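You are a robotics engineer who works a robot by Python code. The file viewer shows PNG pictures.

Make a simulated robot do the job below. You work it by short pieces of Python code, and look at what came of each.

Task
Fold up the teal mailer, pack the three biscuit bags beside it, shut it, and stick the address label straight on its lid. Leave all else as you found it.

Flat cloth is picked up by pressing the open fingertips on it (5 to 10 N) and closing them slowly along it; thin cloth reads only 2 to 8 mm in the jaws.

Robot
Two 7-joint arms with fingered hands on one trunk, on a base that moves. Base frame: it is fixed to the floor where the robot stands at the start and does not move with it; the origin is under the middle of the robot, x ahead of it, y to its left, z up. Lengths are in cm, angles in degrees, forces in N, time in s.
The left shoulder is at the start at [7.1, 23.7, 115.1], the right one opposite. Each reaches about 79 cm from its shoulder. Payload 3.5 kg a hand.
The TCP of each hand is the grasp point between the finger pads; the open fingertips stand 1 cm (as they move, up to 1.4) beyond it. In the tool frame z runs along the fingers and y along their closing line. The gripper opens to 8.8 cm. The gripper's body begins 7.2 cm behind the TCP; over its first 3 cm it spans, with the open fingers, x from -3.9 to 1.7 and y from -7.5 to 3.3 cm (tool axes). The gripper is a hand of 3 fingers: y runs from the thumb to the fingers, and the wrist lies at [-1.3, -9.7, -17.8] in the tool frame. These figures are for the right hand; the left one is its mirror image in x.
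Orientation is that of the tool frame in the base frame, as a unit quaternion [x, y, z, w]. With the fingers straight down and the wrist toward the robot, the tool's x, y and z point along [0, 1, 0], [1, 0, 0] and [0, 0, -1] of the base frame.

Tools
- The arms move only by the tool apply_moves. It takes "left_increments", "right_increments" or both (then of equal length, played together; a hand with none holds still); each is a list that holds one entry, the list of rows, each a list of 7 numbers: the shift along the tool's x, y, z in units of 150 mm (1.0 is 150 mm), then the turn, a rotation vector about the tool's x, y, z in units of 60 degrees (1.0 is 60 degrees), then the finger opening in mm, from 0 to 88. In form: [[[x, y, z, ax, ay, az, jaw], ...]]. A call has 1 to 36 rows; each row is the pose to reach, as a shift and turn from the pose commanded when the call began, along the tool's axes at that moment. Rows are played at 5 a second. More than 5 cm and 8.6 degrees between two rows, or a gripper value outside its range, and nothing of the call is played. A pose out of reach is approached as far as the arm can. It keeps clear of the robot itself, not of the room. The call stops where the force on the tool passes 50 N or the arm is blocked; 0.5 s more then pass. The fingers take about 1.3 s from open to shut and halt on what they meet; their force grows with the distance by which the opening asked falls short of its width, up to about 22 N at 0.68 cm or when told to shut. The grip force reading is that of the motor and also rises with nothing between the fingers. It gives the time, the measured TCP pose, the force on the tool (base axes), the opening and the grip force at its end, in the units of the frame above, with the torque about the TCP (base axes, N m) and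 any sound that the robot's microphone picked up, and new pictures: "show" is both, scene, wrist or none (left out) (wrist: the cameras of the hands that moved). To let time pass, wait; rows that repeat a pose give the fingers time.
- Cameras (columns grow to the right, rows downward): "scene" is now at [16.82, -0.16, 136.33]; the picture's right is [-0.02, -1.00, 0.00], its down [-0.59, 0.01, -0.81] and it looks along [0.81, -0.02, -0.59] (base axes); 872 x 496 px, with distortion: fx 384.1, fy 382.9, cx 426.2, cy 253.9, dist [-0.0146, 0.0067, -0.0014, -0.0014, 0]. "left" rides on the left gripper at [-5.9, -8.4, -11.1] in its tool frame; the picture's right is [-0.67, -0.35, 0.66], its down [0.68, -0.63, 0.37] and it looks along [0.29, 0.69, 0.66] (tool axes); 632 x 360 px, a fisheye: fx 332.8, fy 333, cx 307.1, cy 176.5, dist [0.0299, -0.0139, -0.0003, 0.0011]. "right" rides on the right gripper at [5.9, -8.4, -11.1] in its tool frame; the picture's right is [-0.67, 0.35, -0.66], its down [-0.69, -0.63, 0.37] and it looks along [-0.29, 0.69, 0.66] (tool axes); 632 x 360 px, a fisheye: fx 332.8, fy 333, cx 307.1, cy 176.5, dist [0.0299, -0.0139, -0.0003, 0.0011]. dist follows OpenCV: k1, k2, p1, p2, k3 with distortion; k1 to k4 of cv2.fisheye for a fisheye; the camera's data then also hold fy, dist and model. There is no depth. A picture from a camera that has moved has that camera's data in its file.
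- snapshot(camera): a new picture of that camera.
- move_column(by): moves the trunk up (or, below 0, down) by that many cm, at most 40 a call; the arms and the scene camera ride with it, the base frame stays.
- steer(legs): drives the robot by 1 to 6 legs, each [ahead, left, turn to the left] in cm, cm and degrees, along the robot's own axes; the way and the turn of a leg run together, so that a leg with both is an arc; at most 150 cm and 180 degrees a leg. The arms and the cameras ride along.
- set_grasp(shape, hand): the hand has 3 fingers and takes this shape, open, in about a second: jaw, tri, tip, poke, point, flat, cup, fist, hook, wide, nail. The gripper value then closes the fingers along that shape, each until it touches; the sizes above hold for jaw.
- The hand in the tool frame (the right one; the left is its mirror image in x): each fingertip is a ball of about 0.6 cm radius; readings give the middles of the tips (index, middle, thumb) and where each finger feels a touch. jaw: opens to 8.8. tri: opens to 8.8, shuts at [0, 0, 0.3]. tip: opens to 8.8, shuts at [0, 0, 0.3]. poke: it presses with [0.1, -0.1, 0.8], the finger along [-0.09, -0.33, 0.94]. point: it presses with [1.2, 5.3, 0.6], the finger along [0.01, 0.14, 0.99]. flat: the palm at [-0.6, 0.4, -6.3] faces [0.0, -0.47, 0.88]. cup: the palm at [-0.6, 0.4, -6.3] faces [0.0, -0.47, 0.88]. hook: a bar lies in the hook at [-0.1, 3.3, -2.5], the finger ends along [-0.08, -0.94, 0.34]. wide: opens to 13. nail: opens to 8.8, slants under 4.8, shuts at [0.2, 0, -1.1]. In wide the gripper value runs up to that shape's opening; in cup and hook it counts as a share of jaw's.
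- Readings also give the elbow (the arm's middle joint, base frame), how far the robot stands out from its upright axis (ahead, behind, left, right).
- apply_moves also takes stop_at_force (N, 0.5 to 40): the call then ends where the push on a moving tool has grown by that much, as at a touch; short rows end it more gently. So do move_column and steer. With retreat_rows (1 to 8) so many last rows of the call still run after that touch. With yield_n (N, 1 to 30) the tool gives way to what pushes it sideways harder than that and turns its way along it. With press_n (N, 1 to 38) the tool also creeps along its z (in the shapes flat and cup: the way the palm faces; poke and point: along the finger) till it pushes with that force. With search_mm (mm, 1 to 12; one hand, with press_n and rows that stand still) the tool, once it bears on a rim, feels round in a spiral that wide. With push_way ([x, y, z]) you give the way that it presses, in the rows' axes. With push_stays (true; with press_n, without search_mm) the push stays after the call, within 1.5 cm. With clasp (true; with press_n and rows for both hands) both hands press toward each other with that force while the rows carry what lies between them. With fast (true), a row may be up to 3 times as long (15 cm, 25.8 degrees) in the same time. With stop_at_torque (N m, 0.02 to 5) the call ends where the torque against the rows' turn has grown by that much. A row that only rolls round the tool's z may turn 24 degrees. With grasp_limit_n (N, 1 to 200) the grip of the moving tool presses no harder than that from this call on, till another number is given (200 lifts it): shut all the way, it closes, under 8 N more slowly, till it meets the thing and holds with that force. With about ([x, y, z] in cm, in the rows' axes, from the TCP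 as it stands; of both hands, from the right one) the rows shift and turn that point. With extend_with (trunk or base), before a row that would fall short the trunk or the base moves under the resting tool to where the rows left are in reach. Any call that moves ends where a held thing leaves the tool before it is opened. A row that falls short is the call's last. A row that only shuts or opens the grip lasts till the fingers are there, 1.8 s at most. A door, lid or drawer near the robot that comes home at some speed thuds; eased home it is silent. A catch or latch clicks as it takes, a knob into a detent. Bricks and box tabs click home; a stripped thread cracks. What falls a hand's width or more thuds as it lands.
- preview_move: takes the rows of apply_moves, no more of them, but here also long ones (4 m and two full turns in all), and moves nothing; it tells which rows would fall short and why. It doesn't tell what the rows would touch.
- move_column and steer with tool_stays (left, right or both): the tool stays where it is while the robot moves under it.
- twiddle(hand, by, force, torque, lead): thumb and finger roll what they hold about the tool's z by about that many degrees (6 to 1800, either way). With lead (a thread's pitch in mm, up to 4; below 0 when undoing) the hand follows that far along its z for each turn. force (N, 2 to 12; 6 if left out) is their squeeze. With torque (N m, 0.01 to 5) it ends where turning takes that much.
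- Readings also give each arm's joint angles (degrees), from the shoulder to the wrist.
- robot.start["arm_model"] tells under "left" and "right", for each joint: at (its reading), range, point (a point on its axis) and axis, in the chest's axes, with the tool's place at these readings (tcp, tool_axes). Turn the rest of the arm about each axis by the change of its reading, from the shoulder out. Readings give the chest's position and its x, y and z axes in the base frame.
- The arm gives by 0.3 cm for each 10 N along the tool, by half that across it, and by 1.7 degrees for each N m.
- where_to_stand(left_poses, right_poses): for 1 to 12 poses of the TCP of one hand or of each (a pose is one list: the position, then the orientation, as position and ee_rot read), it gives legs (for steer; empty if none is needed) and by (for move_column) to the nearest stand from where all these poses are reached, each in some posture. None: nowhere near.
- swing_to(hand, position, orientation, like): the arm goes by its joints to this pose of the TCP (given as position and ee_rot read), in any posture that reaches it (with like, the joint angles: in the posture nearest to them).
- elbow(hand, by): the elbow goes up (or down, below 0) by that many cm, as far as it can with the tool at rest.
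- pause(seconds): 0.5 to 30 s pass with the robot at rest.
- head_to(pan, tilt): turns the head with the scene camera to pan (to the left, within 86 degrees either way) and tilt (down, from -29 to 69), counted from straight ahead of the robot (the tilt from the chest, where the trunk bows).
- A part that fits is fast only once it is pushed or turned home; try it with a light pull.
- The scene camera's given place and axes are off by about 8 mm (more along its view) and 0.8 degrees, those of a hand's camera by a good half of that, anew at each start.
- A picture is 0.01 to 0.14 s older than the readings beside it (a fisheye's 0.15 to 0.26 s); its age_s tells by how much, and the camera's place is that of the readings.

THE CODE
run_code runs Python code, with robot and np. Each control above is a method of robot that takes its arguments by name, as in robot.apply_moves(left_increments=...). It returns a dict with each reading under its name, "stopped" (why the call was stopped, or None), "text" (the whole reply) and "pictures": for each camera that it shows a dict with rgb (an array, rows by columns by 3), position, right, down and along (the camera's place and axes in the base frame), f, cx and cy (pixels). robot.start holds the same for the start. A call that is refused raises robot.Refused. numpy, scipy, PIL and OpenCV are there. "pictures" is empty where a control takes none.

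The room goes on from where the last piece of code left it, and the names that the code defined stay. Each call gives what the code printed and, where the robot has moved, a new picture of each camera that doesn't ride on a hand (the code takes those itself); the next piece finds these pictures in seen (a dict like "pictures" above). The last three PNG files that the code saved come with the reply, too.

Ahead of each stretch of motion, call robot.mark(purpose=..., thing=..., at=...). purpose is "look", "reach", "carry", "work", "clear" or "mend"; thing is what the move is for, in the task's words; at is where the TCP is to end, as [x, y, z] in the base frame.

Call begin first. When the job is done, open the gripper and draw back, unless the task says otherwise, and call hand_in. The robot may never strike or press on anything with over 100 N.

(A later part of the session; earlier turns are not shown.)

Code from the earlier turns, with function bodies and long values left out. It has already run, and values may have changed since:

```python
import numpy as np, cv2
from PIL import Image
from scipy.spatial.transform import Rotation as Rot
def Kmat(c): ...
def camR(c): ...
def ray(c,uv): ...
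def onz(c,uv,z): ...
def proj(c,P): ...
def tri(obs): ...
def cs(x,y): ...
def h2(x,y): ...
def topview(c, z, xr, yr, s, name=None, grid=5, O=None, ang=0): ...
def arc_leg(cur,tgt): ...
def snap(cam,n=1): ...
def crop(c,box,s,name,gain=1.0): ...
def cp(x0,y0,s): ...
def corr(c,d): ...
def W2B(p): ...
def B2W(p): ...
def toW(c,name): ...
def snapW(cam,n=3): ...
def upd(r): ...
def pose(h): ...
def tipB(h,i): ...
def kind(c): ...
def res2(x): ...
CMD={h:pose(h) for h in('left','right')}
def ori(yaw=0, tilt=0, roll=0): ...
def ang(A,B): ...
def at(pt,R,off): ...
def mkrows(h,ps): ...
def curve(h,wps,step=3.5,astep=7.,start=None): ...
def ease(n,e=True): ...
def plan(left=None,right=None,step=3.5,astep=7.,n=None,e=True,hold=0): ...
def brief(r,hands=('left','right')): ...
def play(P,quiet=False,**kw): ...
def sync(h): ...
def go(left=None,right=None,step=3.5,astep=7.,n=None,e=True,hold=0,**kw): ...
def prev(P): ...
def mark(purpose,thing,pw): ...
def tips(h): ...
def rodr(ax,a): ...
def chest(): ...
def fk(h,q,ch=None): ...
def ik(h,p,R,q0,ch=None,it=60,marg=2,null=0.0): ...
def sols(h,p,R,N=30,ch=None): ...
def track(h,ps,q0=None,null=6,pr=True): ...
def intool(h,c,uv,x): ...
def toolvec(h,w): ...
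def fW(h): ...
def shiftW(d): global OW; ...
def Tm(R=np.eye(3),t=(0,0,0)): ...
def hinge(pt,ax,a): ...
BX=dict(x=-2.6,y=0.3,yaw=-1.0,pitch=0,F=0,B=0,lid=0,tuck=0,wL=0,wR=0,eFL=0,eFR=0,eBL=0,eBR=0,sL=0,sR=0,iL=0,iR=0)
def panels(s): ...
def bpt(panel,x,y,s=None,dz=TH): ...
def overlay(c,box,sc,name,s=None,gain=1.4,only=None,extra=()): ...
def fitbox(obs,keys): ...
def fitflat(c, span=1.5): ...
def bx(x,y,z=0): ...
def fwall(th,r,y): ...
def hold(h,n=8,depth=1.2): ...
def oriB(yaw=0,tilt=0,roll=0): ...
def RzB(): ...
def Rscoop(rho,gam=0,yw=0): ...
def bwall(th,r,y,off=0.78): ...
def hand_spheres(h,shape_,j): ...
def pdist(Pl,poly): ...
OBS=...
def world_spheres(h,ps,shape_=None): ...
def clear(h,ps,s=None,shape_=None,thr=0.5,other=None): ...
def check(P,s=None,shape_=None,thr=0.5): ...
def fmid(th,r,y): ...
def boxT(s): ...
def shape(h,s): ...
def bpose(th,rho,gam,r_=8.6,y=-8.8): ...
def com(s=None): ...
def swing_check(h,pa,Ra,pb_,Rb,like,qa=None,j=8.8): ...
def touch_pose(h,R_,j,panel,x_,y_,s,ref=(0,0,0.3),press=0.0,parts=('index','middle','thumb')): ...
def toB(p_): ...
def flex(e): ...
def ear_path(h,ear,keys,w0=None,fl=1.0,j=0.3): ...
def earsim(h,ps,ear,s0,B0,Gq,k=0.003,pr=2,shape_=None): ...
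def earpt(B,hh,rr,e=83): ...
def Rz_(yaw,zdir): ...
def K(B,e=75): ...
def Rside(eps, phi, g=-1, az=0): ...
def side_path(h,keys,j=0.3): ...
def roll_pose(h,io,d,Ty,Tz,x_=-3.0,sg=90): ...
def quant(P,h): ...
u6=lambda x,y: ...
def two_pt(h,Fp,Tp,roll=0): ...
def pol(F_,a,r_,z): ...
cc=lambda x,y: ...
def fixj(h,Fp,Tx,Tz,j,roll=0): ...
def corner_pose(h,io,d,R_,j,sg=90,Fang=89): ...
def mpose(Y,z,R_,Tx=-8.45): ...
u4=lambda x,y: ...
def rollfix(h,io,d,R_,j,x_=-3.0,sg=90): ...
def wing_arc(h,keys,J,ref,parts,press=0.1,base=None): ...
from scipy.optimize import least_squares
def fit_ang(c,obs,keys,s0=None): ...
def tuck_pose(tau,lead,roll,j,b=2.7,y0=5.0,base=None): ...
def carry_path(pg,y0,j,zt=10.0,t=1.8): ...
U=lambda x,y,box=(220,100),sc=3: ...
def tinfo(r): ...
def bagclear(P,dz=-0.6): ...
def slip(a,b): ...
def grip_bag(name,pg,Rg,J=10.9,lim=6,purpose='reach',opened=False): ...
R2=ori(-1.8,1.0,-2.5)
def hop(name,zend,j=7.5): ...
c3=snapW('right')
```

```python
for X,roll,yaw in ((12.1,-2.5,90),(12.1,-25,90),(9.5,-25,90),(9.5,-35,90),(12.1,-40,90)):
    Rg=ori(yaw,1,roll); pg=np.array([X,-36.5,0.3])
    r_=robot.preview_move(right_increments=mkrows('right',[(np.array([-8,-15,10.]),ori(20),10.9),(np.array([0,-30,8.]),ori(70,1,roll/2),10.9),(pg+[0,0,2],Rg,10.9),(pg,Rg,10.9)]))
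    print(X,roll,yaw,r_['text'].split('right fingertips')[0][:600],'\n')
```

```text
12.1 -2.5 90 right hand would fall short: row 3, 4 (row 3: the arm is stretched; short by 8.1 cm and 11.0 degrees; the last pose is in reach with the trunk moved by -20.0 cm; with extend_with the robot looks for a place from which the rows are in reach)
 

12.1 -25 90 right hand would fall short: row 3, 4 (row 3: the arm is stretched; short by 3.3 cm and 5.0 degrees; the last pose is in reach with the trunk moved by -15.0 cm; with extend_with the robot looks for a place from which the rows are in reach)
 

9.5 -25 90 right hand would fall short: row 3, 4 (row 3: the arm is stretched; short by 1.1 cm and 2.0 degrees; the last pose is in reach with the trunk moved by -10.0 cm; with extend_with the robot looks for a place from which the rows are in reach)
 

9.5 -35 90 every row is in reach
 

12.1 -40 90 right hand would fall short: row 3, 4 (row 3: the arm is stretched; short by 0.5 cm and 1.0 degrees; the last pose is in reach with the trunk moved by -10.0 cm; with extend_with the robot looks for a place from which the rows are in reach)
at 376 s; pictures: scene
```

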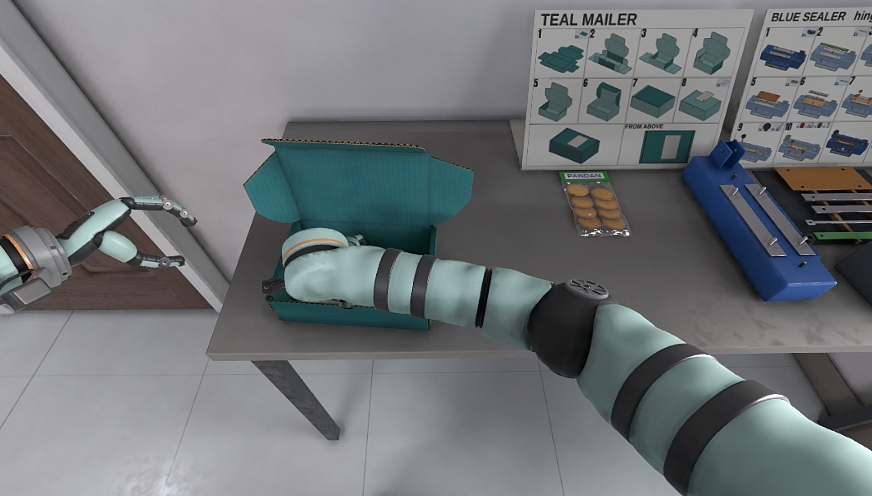

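```python
sync('right'); p,R=CMD['right']; Rp=oriB(0,1.0,-2.5)
OBS.pop('pandan',None)
pp_=np.array([9.3,-36.5,0.0]); Rq=ori(90,2.6,-35)
mark('clear','lemon biscuit bag',bx(-0.3,1.0,9.5))
r=play({'right':[(p+[0,0,0.05],R,10.9),(p+[0,0,0.2],R,10.9)]},quiet=True)
wp=[(bx(-0.1,1.3,6.0),Rp,10.9),(bx(-0.6,-1.5,9.9),Rp,10.9),(np.array([-8.0,-8,10.5]),ori(12,1.3,-4),10.9),(np.array([-3,-26,8.5]),ori(60,2,-20),10.9),(pp_+[-2.5,1.0,4.6],ori(87,2.6,-33),10.9),(pp_+[0,0,2.1],Rq,10.9)]
P=plan(right=wp,step=4.2,astep=8); check(P,thr=0.8); rr=prev(P)
if 'every row is in reach' in rr['text']:
    mark('reach','pandan biscuit bag',wp[-1][0])
    r=play(P); print(tips('right').round(2))
c=snapW('scene'); overlay(c,(220,100,520,360),3,'a.png',BX)
c3=snapW('right'); topview(c3,0.6,(2,24),(-46,-27),36,'b.png',grid=2); crop(c3,(0,0,632,360),2,'c.png')
```

```text
right 18 rows; near: {}
every row is in reach
right fingertips at the last pose, as now bent (base frame): [[90.0, 12.0, 80.4], [91.1, 11.6, 81.1], [86.4, 0.5, 80.2]]
t 382.0 stopped: None
  right W [  9.43 -36.58   2.04] err [ 0.13 -0.08 -0.06] 0.4 F [ 0.5 -0.2  0.4] T [-0.01 -0.01  0.02] open 11.01 grip 0.0 q [59, 42, -35, 29, 134, -72, -111]
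   right joints allow a turn about the tool's z of : [250.0, -10.0]
   stops so far : 1, the hardest at 51 N
[[  8.87 -30.57   2.34]
 [ 10.01 -30.53   3.07]
 [  9.13 -42.69   2.08]]
at 382 s; pictures: scene, a.png, b.png, c.png
```

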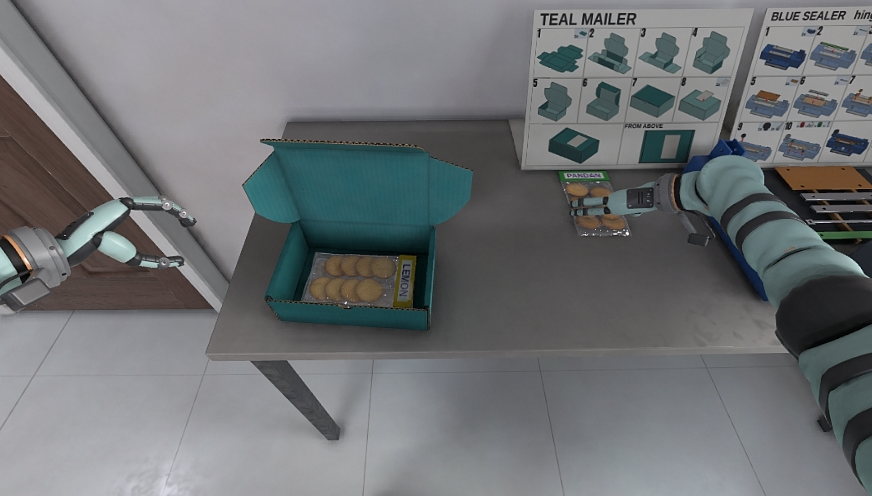

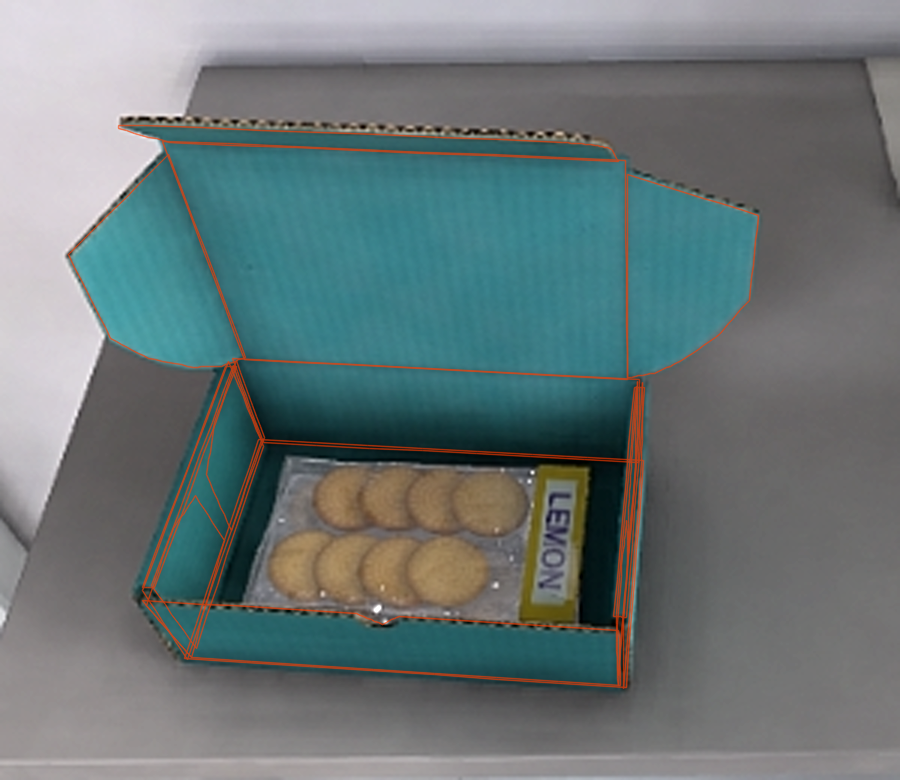

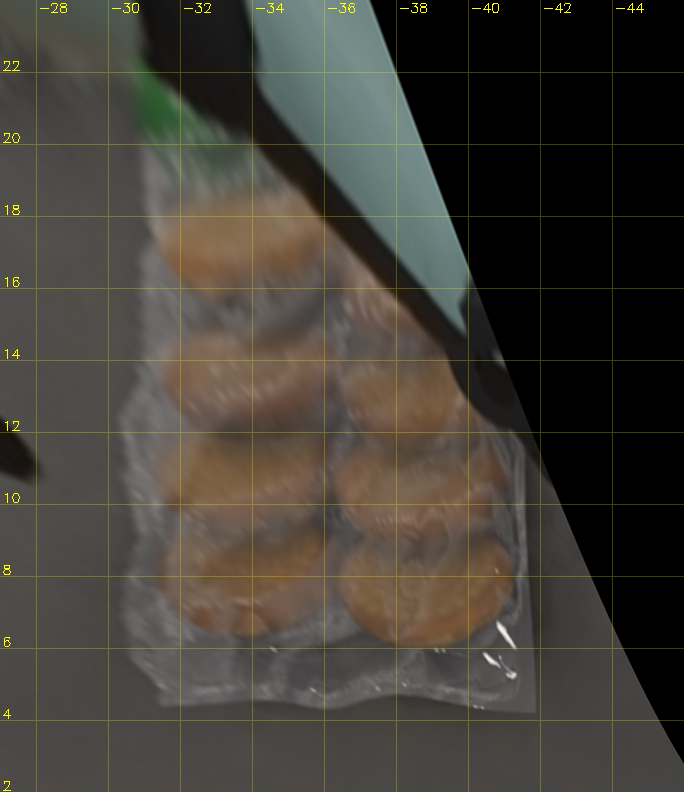

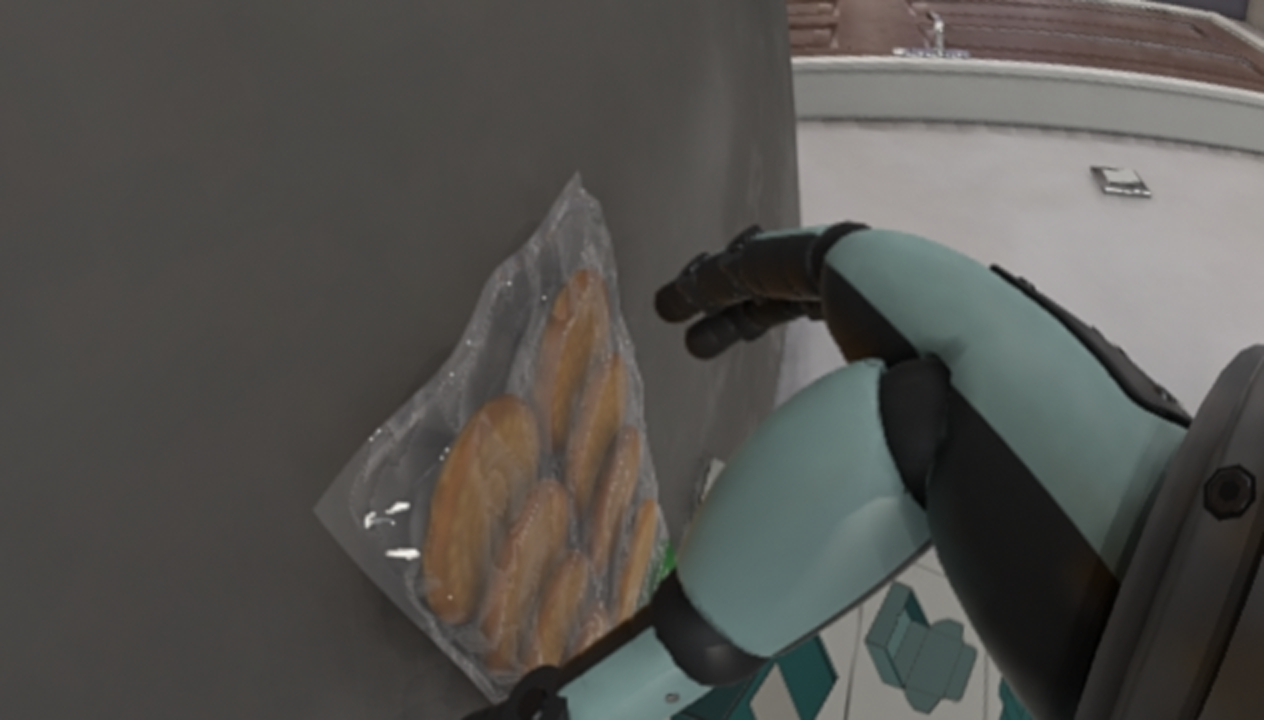

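```python
pp_=np.array([9.2,-36.45,0.0]); Rq=ori(90.3,1.6,-35)
mark('reach','pandan biscuit bag',pp_+[0,0,0.5])
r=go(right=[(pp_+[0,0,1.2],Rq,10.9),(pp_+[0,0,0.0],Rq,10.9)],step=0.45,e=False,stop_at_force=2.5)
print(tips('right').round(2))
if pose('right')[0][2]<0.85:
    p,R=CMD['right']; mark('work','pandan biscuit bag',p)
    r=play({'right':[(p+[0,0,0.3],R,7.5)]*2},grasp_limit_n=6); tinfo(r)
c3=snapW('right'); crop(c3,(0,0,632,360),2,'c.png')
sync('right'); p,R=CMD['right']; z=pose('right')[0][2]+0.1; j=7.5
wp=[(np.array([5.0,-35.8,z]),ori(86,1.6,-32),j),(np.array([-2.5,-30,z]),ori(55,1.4,-20),j),(np.array([-6.8,-22,z]),ori(20,1.2,-9),j),(np.array([-7.6,-16.8,z]),ori(-2,1.0,-3),j)]
P=plan(right=wp,step=2.8,astep=6.5); rr=prev(P); bagclear(P); print(len(P['right']),z)
```

```text
t 383.7 stopped: stopped in row 5 (right hand): the force on the tool changed by as much as was asked; the commanded pose now lies on the row's line, as far along as the tool got
  right W [  9.27 -36.59   0.35] err [ 0.07 -0.14  0.35] 0.3 F [0.1 0.3 1.9] T [-0.09 -0.    0.03] open 11.02 grip 0.0 q [60, 39, -34, 22, 133, -72, -116]
   right_touch : [None, None, [0.25, -6.13, 0.0]]
   right joints allow a turn about the tool's z of : [240.0, 0.0]
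   stops so far : 1, the hardest at 51 N
   stopped in row 5 (right hand) : the force on the tool changed by as much as was asked; the commanded pose now lies on the row's line, as far along as the tool got
[[  8.67 -30.58   0.55]
 [  9.8  -30.52   1.28]
 [  9.01 -42.63   0.6 ]]
t 384.6 stopped: None
  right W [  9.03 -36.62   0.79] err [-0.25 -0.03  0.19] 0.3 F [-0.3 -0.6  1.6] T [0.06 0.01 0.03] open 9.97 grip 6.0 q [59, 40, -34, 26, 133, -72, -114]
   right_touch : [[0.54, 5.19, -0.28], None, [0.14, -5.14, -0.28]]
   right joints allow a turn about the tool's z of : [250.0, 0.0]
   stops so far : 1, the hardest at 51 N
 tool tips [[0.51, 5.58, -0.09], [-0.91, 5.3, 0.04], [0.05, -5.62, -0.24]] z [0.77 1.46 0.76]
every row is in reach
right fingertips at the last pose, as now bent (base frame): [[84.8, 28.9, 78.8], [84.0, 27.7, 78.6], [74.1, 32.4, 78.6]]
bag near {}
17 0.889999999999992
at 385 s; pictures: scene, c.png
```

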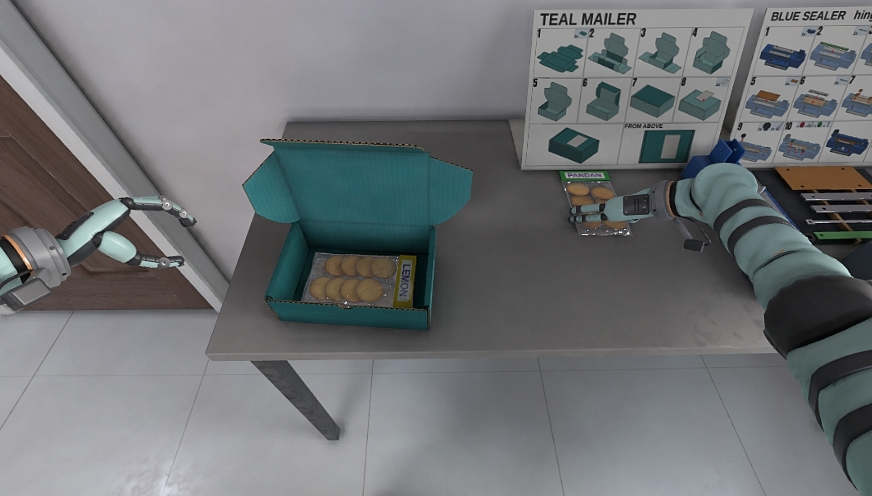

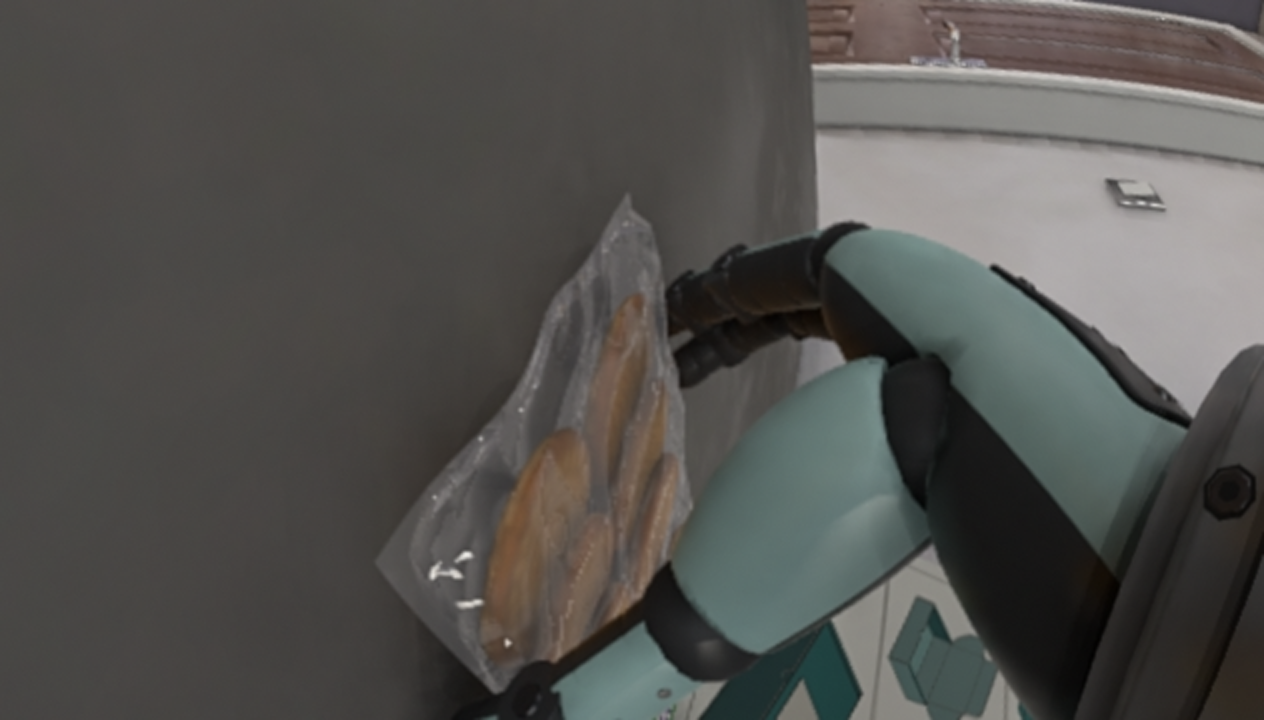

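```python
z=0.92
wp=[(np.array([5.0,-35.8,z]),ori(86,1.6,-35),j),(np.array([-2.5,-30,z]),ori(55,1.6,-33),j),(np.array([-6.8,-23,z]),ori(20,1.6,-30),j),(np.array([-7.6,-18.5,z]),ori(-2,1.6,-28),j)]
P=plan(right=wp,step=2.8,astep=6.5); rr=prev(P); check({'right':[(a_,b_,10.2) for a_,b_,_ in P['right']]},thr=2.0); track('right',P['right'])
if 'every row is in reach' in rr['text']:
    mark('carry','pandan biscuit bag',wp[-1][0])
    r=play(P); tinfo(r)
c=snapW('scene'); c3=snapW('right'); crop(c3,(0,0,632,360),2,'c.png')
Image.fromarray(np.hstack([topview(cc,0.7,(-17,2),(-34,-10),24,grid=2) for cc in (c,c3)])).save('a.png')
```

```text
every row is in reach
right fingertips at the last pose, as now bent (base frame): [[84.2, 27.2, 78.6], [83.4, 26.1, 79.1], [73.6, 30.9, 78.6]]
right 17 rows; near: {'index-table': [0.3, 0, 16], 'middle-table': [1.0, 0, 16], 'thumb-table': [0.3, 0, 16]}
right maxerr 0.0 qend [  27.    8.  -28.  101.   11. -114.   59.] min [  24.    8.  -48.   39.   11. -114. -108.] max [ 53.  63. -28. 110. 129. -28.  59.] elbow [-39. -28.   9.]
t 388.5 stopped: None
  right W [ -7.7  -18.2    0.82] err [-0.1  0.3 -0.1] 0.5 F [1.  0.5 0.6] T [-0.01 -0.08 -0.04] open 9.91 grip 5.6 q [28, 11, -31, 101, 14, -116, 63]
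   right_touch : [[0.62, 5.44, -0.06], [-0.77, 5.0, 0.36], [-0.03, -4.99, -0.22]]
   right joints allow a turn about the tool's z of : [50.0, -190.0]
   stops so far : 1, the hardest at 51 N
 tool tips [[0.48, 5.64, -0.2], [-0.99, 5.16, 0.1], [-0.04, -5.48, -0.22]] z [0.95 1.37 0.85]
at 389 s; pictures: scene, c.png, a.png
```

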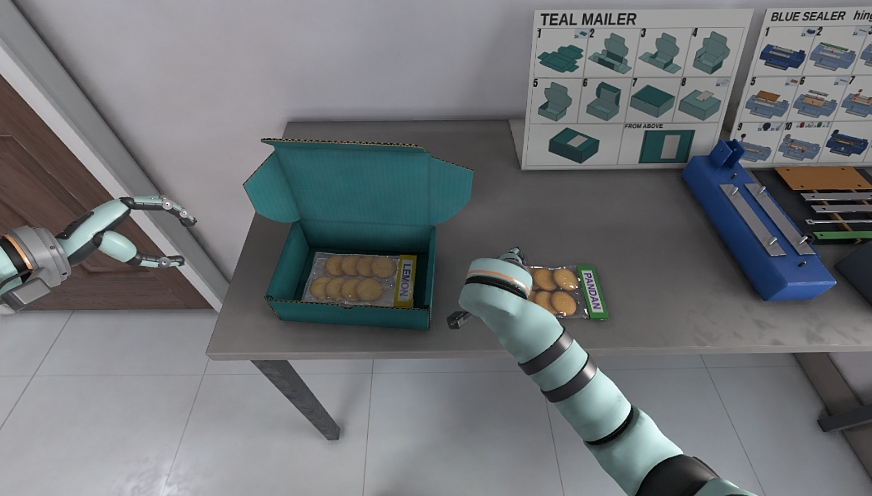

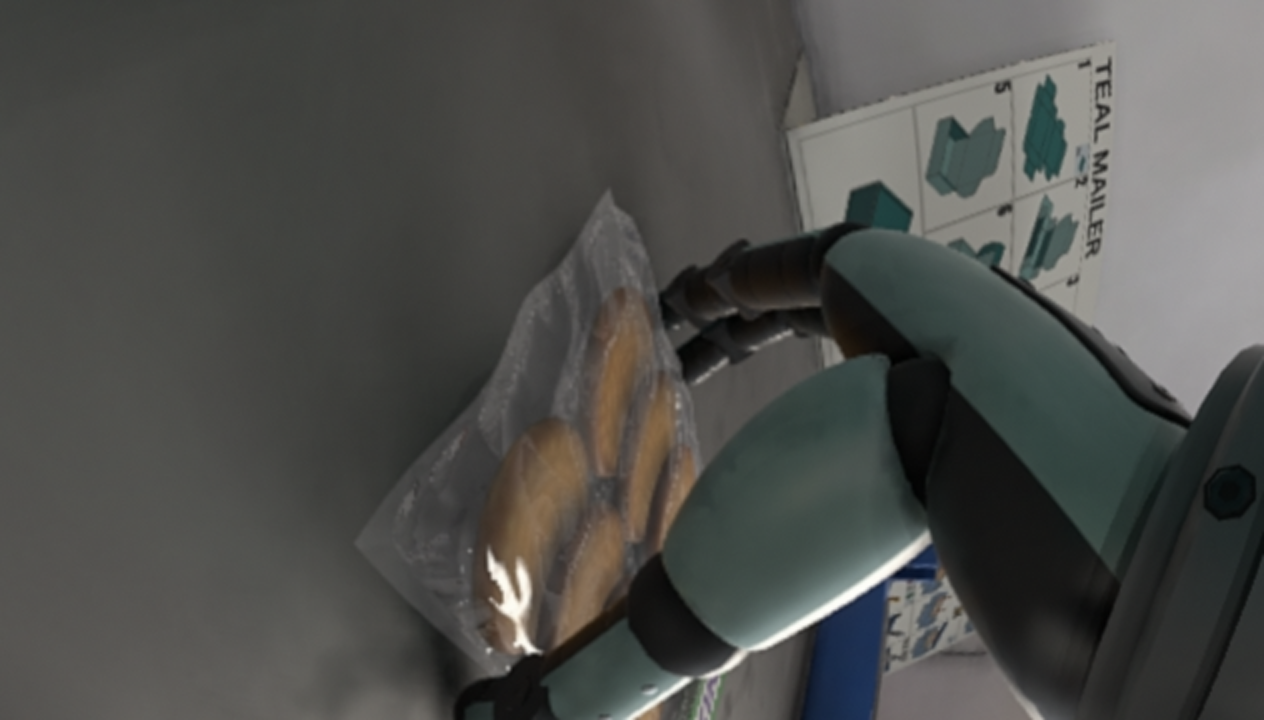

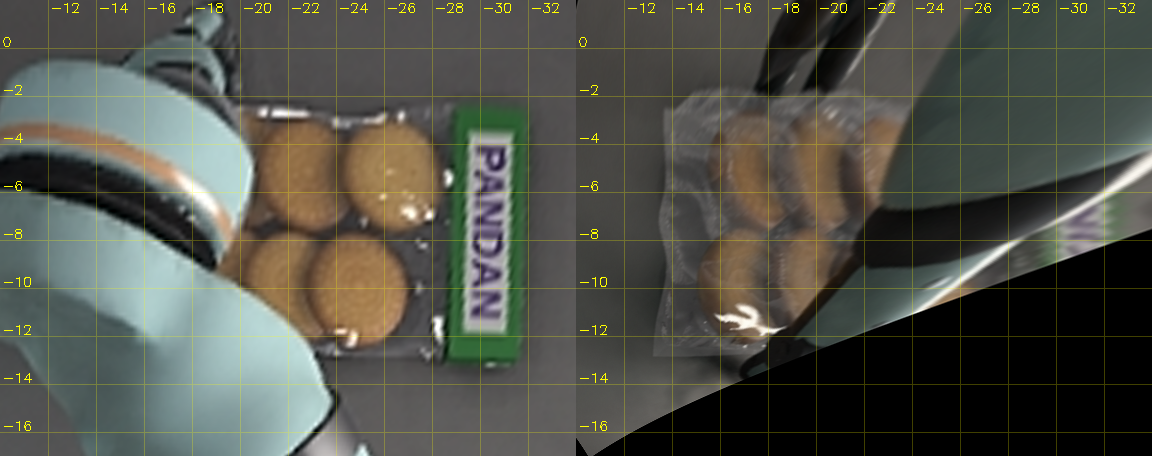

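```python
sync('right'); p,R=CMD['right']; R2=ori(-2.0,1.0,-2.5); pg=np.array([-7.62,-21.15,0.])
mark('reach','pandan biscuit bag',pg+[0,0,0.2])
r=play({'right':[(p+[0.1,0,0.0],R,10.9)]},quiet=True)
r=go(right=[(pg+[0,0,1.25],R2,10.9)],step=1.5,astep=7)
sync('right')
r=grip_bag('pandan biscuit bag',pg,R2,opened=True)
c3=snapW('right'); crop(c3,(0,0,632,360),2,'a.png')
```

```text
t 391.3 stopped: None
  right W [ -7.35 -21.59   1.25] err [ 0.27 -0.44  0.  ] 0.3 F [-0.4 -0.  -0.1] T [-0.   -0.02  0.  ] open 10.9 grip 0.0 q [22, 18, -16, 110, 34, -100, 58]
   right joints allow a turn about the tool's z of : [60.0, -290.0]
   stops so far : 1, the hardest at 51 N
t 392.9 stopped: stopped in row 5 (right hand): the force on the tool changed by as much as was asked; the commanded pose now lies on the row's line, as far along as the tool got
  right W [ -7.69 -21.13   0.34] err [-0.07  0.02  0.74] 0.2 F [-0.1  0.9  0.5] T [ 0.03  0.02 -0.05] open 10.99 grip 0.0 q [21, 18, -17, 109, 32, -98, 57]
   right_touch : [None, None, [0.11, -6.1, 0.12]]
   right joints allow a turn about the tool's z of : [60.0, -290.0]
   stops so far : 1, the hardest at 51 N
   stopped in row 5 (right hand) : the force on the tool changed by as much as was asked; the commanded pose now lies on the row's line, as far along as the tool got
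[[ -1.68 -20.77   0.89]
 [ -1.59 -22.23   0.78]
 [-13.74 -20.88   0.68]]
t 394.1 stopped: None
  right W [ -7.74 -21.02   0.57] err [-0.05  0.11  0.23] 0.6 F [-0.   0.3  4.7] T [-0.01 -0.24 -0.01] open 9.8 grip 6.0 q [21, 18, -17, 110, 32, -98, 57]
   left_mean force : [0.02, -0.1, -0.08]
   right_mean force : [0.7, -0.48, 5.05]
   right_touch : [[0.46, 4.99, -0.08], [-0.62, 5.65, 0.63], [0.08, -5.29, -0.54]]
   right joints allow a turn about the tool's z of : [60.0, -290.0]
   stops so far : 1, the hardest at 51 N
 tool tips [[0.53, 5.41, -0.08], [-0.88, 5.48, 0.17], [-0.02, -5.82, -0.22]] z [0.78 0.59 0.63]
t 395.3 stopped: None
  right W [ -7.67 -21.26   1.58] err [ 0.07 -0.23  0.05] 0.4 F [ 0.1 -0.5 -0.6] T [0.03 0.01 0.  ] open 9.61 grip 6.0 q [21, 18, -16, 111, 34, -101, 58]
   right_touch : [[0.44, 5.13, 0.11], [-0.93, 5.08, 0.13], [0.07, -5.25, -0.37]]
   right joints allow a turn about the tool's z of : [60.0, -290.0]
   stops so far : 1, the hardest at 51 N
 tool tips [[0.53, 5.41, -0.08], [-0.88, 5.48, 0.19], [-0.02, -5.82, -0.22]] z [1.75 1.54 1.68]
at 395 s; pictures: scene, a.png
```

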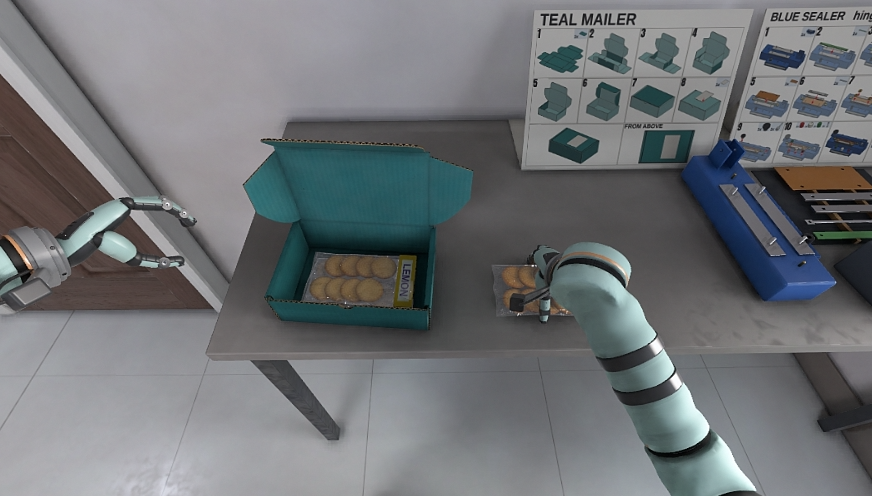

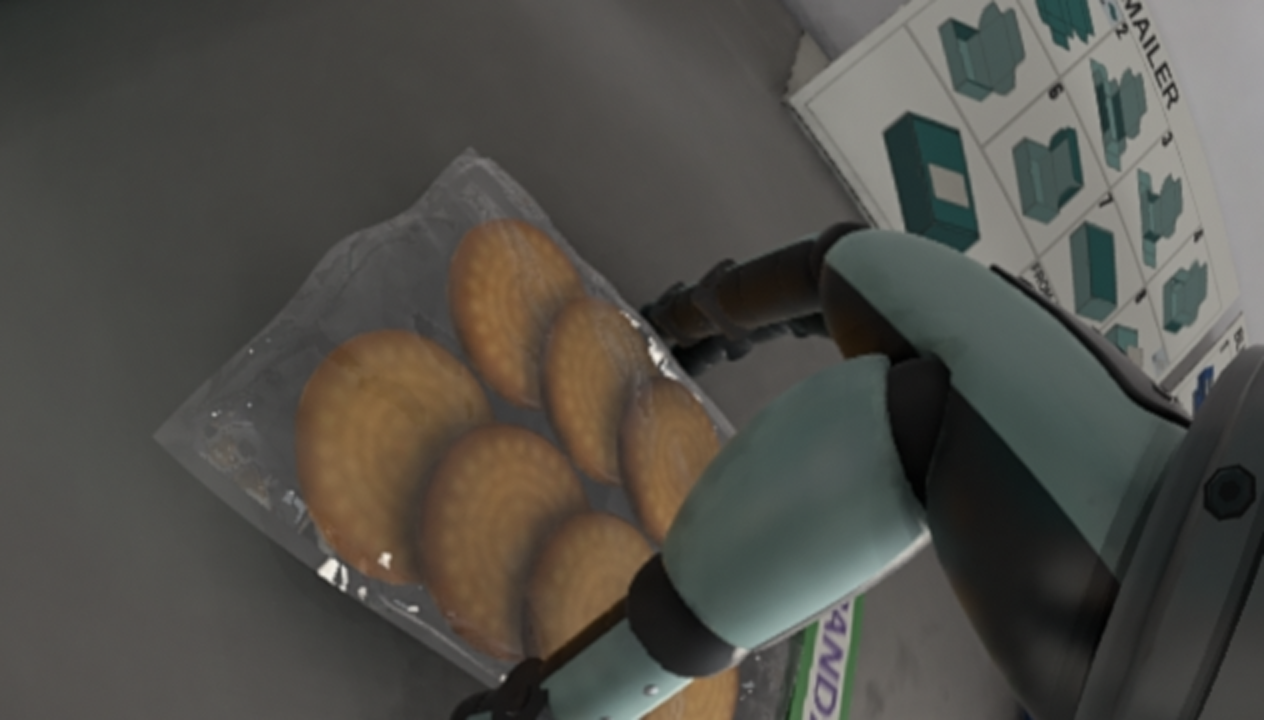

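```python
p,R=CMD['right']; Rp=oriB(0,1.0,-2.5); zend=3.72; j=7.5
wp=[(np.array([p[0],p[1]+0.8,6.0]),R,j),(np.array([-7.9,-14.5,9.9]),oriB(2,1.0,-2.5),j),(bx(-0.9,-9,10.2),oriB(1,1.0,-2.5),j),(bx(-0.2,-0.6,9.5),Rp,j),(bx(0.1,1.3,7.2),Rp,j),(bx(0.15,1.3,zend+0.5),Rp,j)]
P=plan(right=wp,step=2.8,astep=5); bagclear(P); check({'right':[(a_,b_,10.2) for a_,b_,_ in P['right']]},thr=0.8); rr=prev(P)
if 'every row is in reach' in rr['text']:
    mark('carry','pandan biscuit bag',bx(0.15,1.3,zend))
    r=play(P); tinfo(r)
    if not r['stopped']:
        r=go(right=[(bx(0.15,1.3,zend-0.7),Rp,j)],step=0.45,e=False,stop_at_force=1.5); tinfo(r)
        print([toB(t).round(2) for t in tips('right')])
c=snapW('scene'); c3=snapW('right'); overlay(c3,(0,0,632,360),2,'b.png',BX)
```

```text
bag near {}
right 16 rows; near: {}
every row is in reach
right fingertips at the last pose, as now bent (base frame): [[95.5, 53.3, 82.2], [95.0, 52.0, 82.1], [85.0, 57.4, 82.4]]
t 398.1 stopped: stopped in row 12 (right hand): the held thing left the tool; the commanded pose is now the measured one
  right W [-6.91  0.42 10.  ] err [-1.58 -9.65  5.78] 1.0 F [ 1.5  0.7 -0.1] T [ 0.01  0.04 -0.02] open 8.63 grip 5.8 q [58, 10, -47, 96, 56, -129, 110]
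   right joints allow a turn about the tool's z of : [40.0, -160.0]
   stops so far : 1, the hardest at 51 N
   stopped in row 12 (right hand) : the held thing left the tool; the commanded pose is now the measured one
 tool tips [[0.47, 4.53, 0.21], [-0.88, 4.75, 0.37], [0.01, -4.9, 0.14]] z [9.79 9.7  9.83]
at 398 s; pictures: scene, b.png
```

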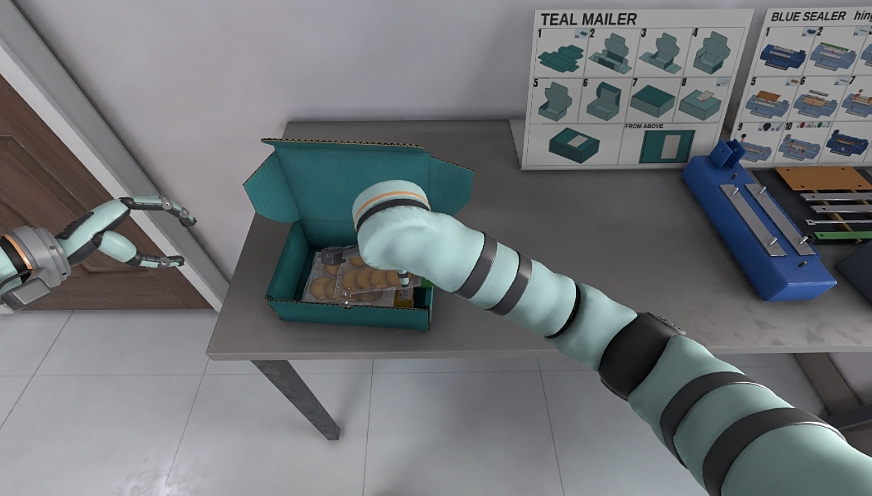

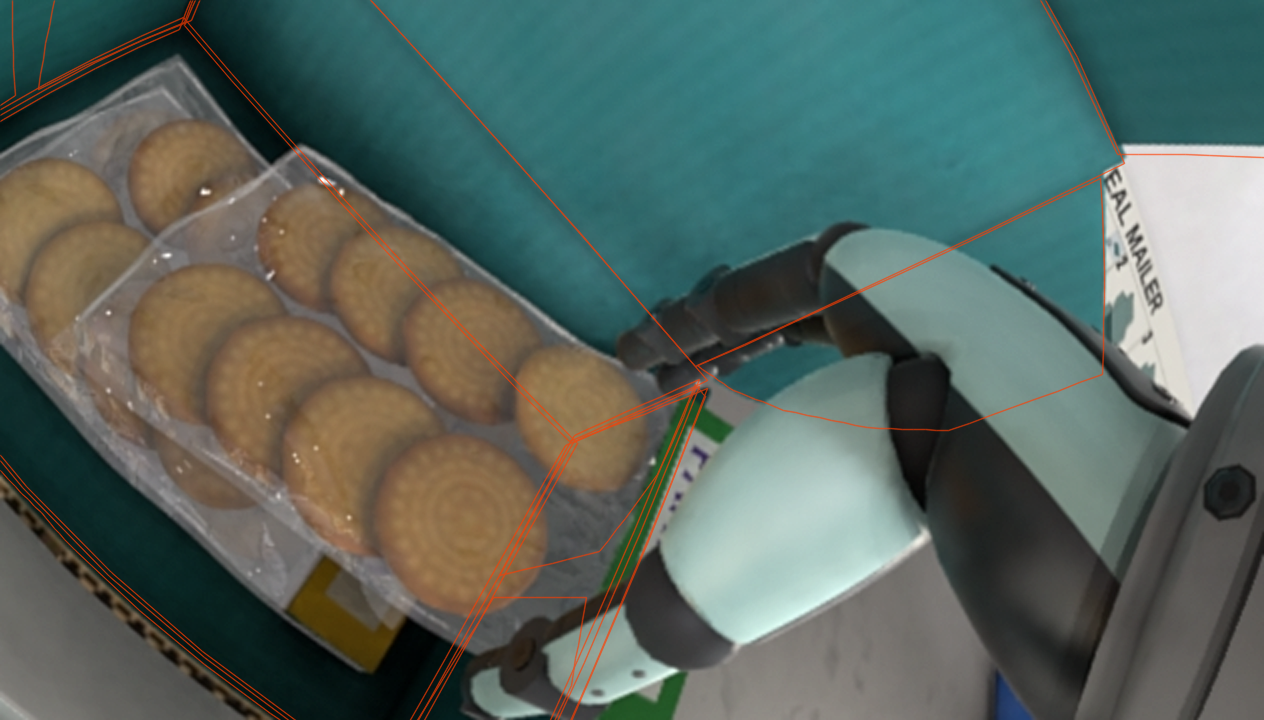

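```python
sync('right'); print(r['text'].split('\n')[-3:])
crop(c,(290,230,460,330),7,'a.png',gain=1.5)
for z in (3.6,4.2,7.8):
    print(z,[toB(onz(c3,(u/2-.25,v/2-.25),z)).round(1).tolist() for u,v in ((303,145),(55,340),(705,390),(600,590),(735,420),(688,672))])
print([toB(onz(c3,(u/2-.25,v/2-.25),2.35)).round(1).tolist() for u,v in ((180,55),(372,675),(287,607))])
```

```text
['head pan, tilt: [0.0, 45.1]', 'stops so far: 1, the hardest at 51 N', 'stopped in row 12 (right hand): the held thing left the tool; the commanded pose is now the measured one']
3.6 [[5.2, 3.3, 3.6], [-4.8, 3.1, 3.6], [12.3, -14.7, 3.6], [1.0, -13.8, 3.6], [12.5, -17.0, 3.6], [0.7, -18.9, 3.6]]
4.2 [[4.7, 3.1, 4.2], [-5.0, 2.9, 4.2], [11.5, -14.3, 4.2], [0.7, -13.3, 4.2], [11.8, -16.4, 4.2], [0.4, -18.3, 4.2]]
7.8 [[1.6, 2.0, 7.8], [-5.9, 1.8, 7.8], [7.0, -11.5, 7.8], [-1.4, -10.8, 7.8], [7.2, -13.2, 7.8], [-1.7, -14.7, 7.8]]
[[4.7, 9.1, 2.4], [-5.4, -8.9, 2.4], [-5.3, -5.8, 2.4]]
at 398 s; pictures: a.png
```

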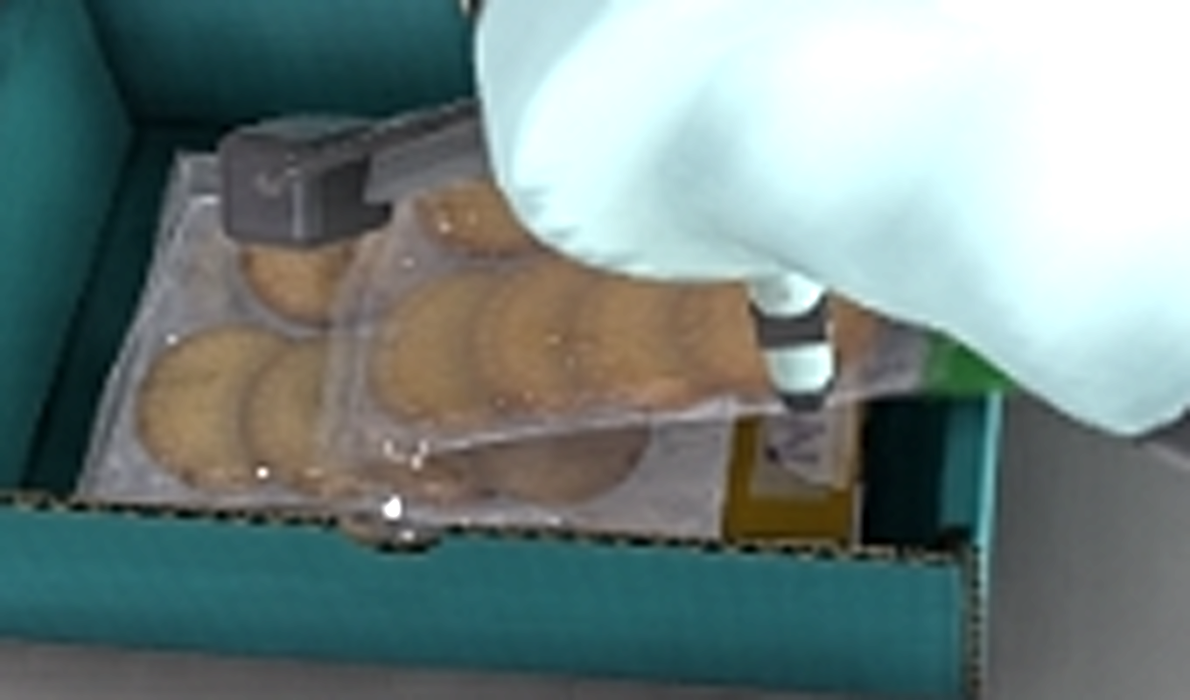

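```python
def bagP(v,pts):
    R_=RzB()@Rot.from_euler('ZXY',v[3:6],degrees=True).as_matrix()
    return bx(*v[:3])+np.array(pts,float)@R_.T
# bag frame: x across (to the back), y along toward the foot; origin 7.7 from the foot
obs=[(c3,(303/2-.25,145/2-.25),(5.1,7.7,0)),(c3,(55/2-.25,340/2-.25),(-5.1,7.7,0)),(c3,(698/2-.25,388/2-.25),(5.2,-7.4,0)),
     (c,(290+330/7-.43,230+460/7-.43),(-5.1,7.7,0)),(c,(290+925/7-.43,230+393/7-.43),(-5.2,-7.4,0))]
f=lambda v:np.r_[np.concatenate([np.ravel(proj(cc,bagP(v,[p_])[0]))-uv for cc,uv,p_ in obs])*np.repeat([.4,.4,.4,1,1],2),v[5]*0.3]
r_=least_squares(f,[1,-4,5.8,7,-16,0]); vb=r_.x; print(vb.round(2),r_.fun.round(1))
print([toB(p_).round(1).tolist() for p_ in bagP(vb,[(5.15,7.7,0),(-5.15,7.7,0),(5.2,-10.3,0),(-5.2,-10.3,0),(5.15,1.5,0),(-5.15,1.5,0)])])
Rg=oriB(vb[3],0.5,vb[4]-1.5); g0=bagP(vb,[(0.0,1.5,0)])[0]
pg=g0+Rg@np.array([-0.1*0,-0.12,0.6])
print(toB(pg).round(2),clear('right',(pg,Rg,10.6),thr=1.0)); print(toB(pose('right')[0]))
```

```text
[  0.58  -3.86   5.75   0.08 -20.89  -1.71] [ 0.7 -0.1  0.9 -0.4 -0.1  0.5 -1.5  2.1  0.4 -0.8 -0.5]
[[5.7, 3.4, 3.1], [-4.6, 3.3, 2.9], [5.8, -13.4, 9.6], [-4.6, -13.5, 9.3], [5.7, -2.4, 5.4], [-4.6, -2.5, 5.1]]
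[ 0.46 -2.69  4.66] {('index', 'B'): 0.8, ('middle', 'B'): 0.6, ('middle', 'lid'): 0.5}
[-0.63311095 -8.44327149 10.        ]
at 398 s; pictures: none, as the robot has not moved
```

```python
Rg=oriB(1.0,0.7,-21); pg=bx(0.5,-2.65,4.72); J=11.0
wp=[(pg-Rg[:,2]*3.6+[0,-0.5,0.6],oriB(1,0.7,-16),J),(pg-Rg[:,2]*1.9,Rg,J)]
P=plan(right=wp,step=2.0,astep=5); P['right']=[(a_,b_,J) for a_,b_,_ in P['right']]; check(P,thr=0.6); rr=prev(P)
if 'every row is in reach' in rr['text']:
    mark('mend','pandan biscuit bag',pg)
    r=play(P); print([toB(t).round(2) for t in tips('right')])
    c3=snapW('right'); overlay(c3,(0,0,632,360),2,'a.png',BX)
    print([toB(p_).round(1) for p_ in bagP(vb,[(5.15,7.7,0)])],proj(c3,bagP(vb,[(5.1,7.7,0),(-5.1,7.7,0),(5.1,1.5,0),(-5.1,1.5,0)])).round(0)*2)
```

```text
right 6 rows; near: {'middle-lid': [0.3, 2, 5]}
every row is in reach
right fingertips at the last pose, as now bent (base frame): [[93.1, 50.7, 83.8], [92.8, 49.4, 84.4], [85.1, 53.6, 84.1]]
t 399.9 stopped: None
  right W [-5.24  6.78  6.43] err [ 0.04  0.01 -0.06] 0.1 F [ 0.   0.5 -0.2] T [-0.02 -0.02  0.01] open 11.07 grip 0.1 q [75, -5, -63, 61, 58, -124, 110]
   right joints allow a turn about the tool's z of : [20.0, -110.0]
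   stops so far : 1, the hardest at 51 N
[array([ 6.53, -1.23,  6.77]), array([ 6.65, -2.6 ,  7.14]), array([-5.58, -1.81,  6.79])]
[array([5.7, 3.4, 3.1])] [[490. 204.]
 [220. 490.]
 [644. 362.]
 [472. 688.]]
at 400 s; pictures: scene, a.png
```

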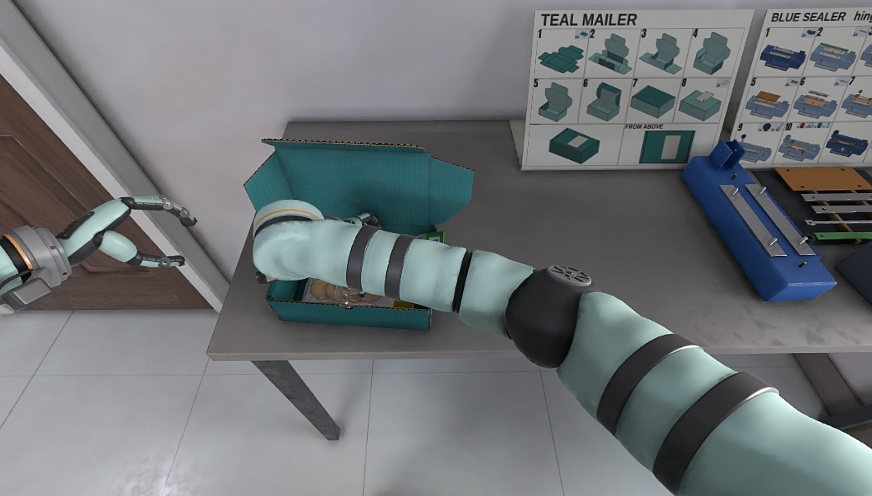

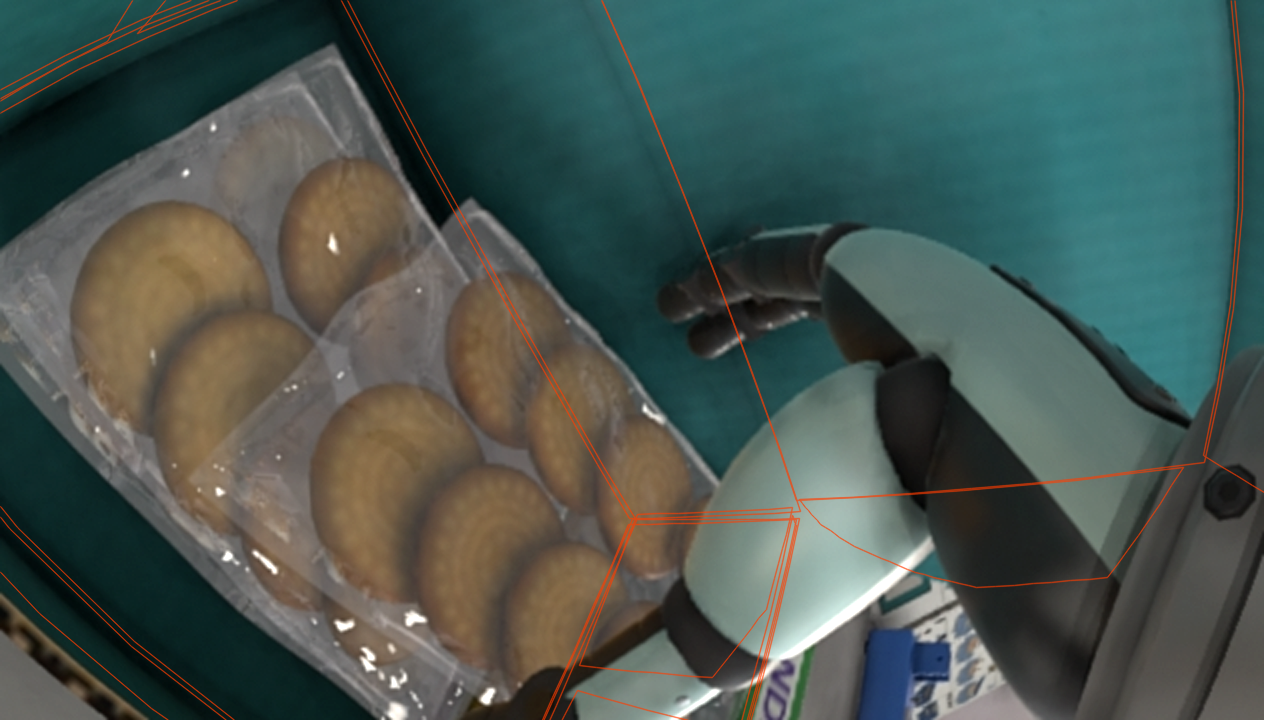

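```python
obs+= [(c3,(472/2-.25,200/2-.25),(5.1,7.7,0)),(c3,(192/2-.25,478/2-.25),(-5.1,7.7,0))]
def f(v):
    e=np.concatenate([np.ravel(proj(cc,bagP(v,[p_])[0]))-uv for cc,uv,p_ in obs])*np.repeat([.4,.4,.4,.7,.7,.6,.6],2)
    a_,b_=proj(c3,bagP(v,[(5.1,5,0),(5.1,-3,0)])); d=(b_-a_)/np.linalg.norm(b_-a_); q_=np.array([715/2,472/2])-a_
    return np.r_[e,0.6*(d[0]*q_[1]-d[1]*q_[0]),v[5]*0.3]
r_=least_squares(f,vb); vb=r_.x; print(vb.round(2),r_.fun.round(1))
g0=bagP(vb,[(0.0,1.3,0)])[0]; Rg=oriB(vb[3],0.7,vb[4]-1.5); pg=g0+Rg@np.array([0,0.0,0.6]); print(toB(pg).round(2))
mark('mend','pandan biscuit bag',pg)
r=go(right=[(pg-Rg[:,2]*1.4,Rg,J),(pg,Rg,J)],step=0.5,e=False,stop_at_force=2)
print([toB(t).round(2) for t in tips('right')])
if not r['stopped']:
    r=play({'right':[(pg,Rg,7.5)]*2},grasp_limit_n=6); tinfo(r)
c3=snapW('right'); crop(c3,(0,0,632,360),2,'a.png')
```

```text
[  0.51  -3.64   5.17  -0.63 -21.01  -2.24] [-1.   1.  -0.2 -0.2 -3.5  1.3 -1.6  2.7 -1.   1.5  0.3  1.   1.7 -0.1
  3.3 -0.7]
[ 0.53 -2.66  4.15]
t 401.3 stopped: None
  right W [-5.13  6.16  4.19] err [0.15 0.07 0.04] 0.3 F [-0.7 -0.   1. ] T [ 0.   -0.07 -0.03] open 11.07 grip 0.0 q [79, -4, -74, 57, 65, -118, 113]
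   right_touch : [None, [-0.91, 7.16, -1.65], None]
   right joints allow a turn about the tool's z of : [20.0, -110.0]
   stops so far : 1, the hardest at 51 N
[array([ 6.71, -1.98,  4.52]), array([ 6.79, -3.33,  4.94]), array([-5.42, -2.28,  4.53])]
t 402.5 stopped: None
  right W [-5.2   6.11  4.23] err [0.08 0.02 0.08] 0.3 F [-0.2  0.3  1.8] T [ 0.02 -0.   -0.01] open 10.43 grip 5.9 q [79, -4, -74, 57, 66, -118, 113]
   left_mean force : [0.18, -0.01, -0.2]
   right_mean force : [-0.01, 0.23, 1.57]
   right_touch : [[0.56, 5.27, -0.96], [-0.85, 5.3, -0.62], [0.01, -5.15, -1.02]]
   right joints allow a turn about the tool's z of : [20.0, -110.0]
   stops so far : 1, the hardest at 51 N
 tool tips [[0.46, 5.79, -0.28], [-0.85, 5.57, 0.03], [0.01, -5.64, -0.27]] z [4.39 4.6  4.4 ]
at 403 s; pictures: scene, a.png
```

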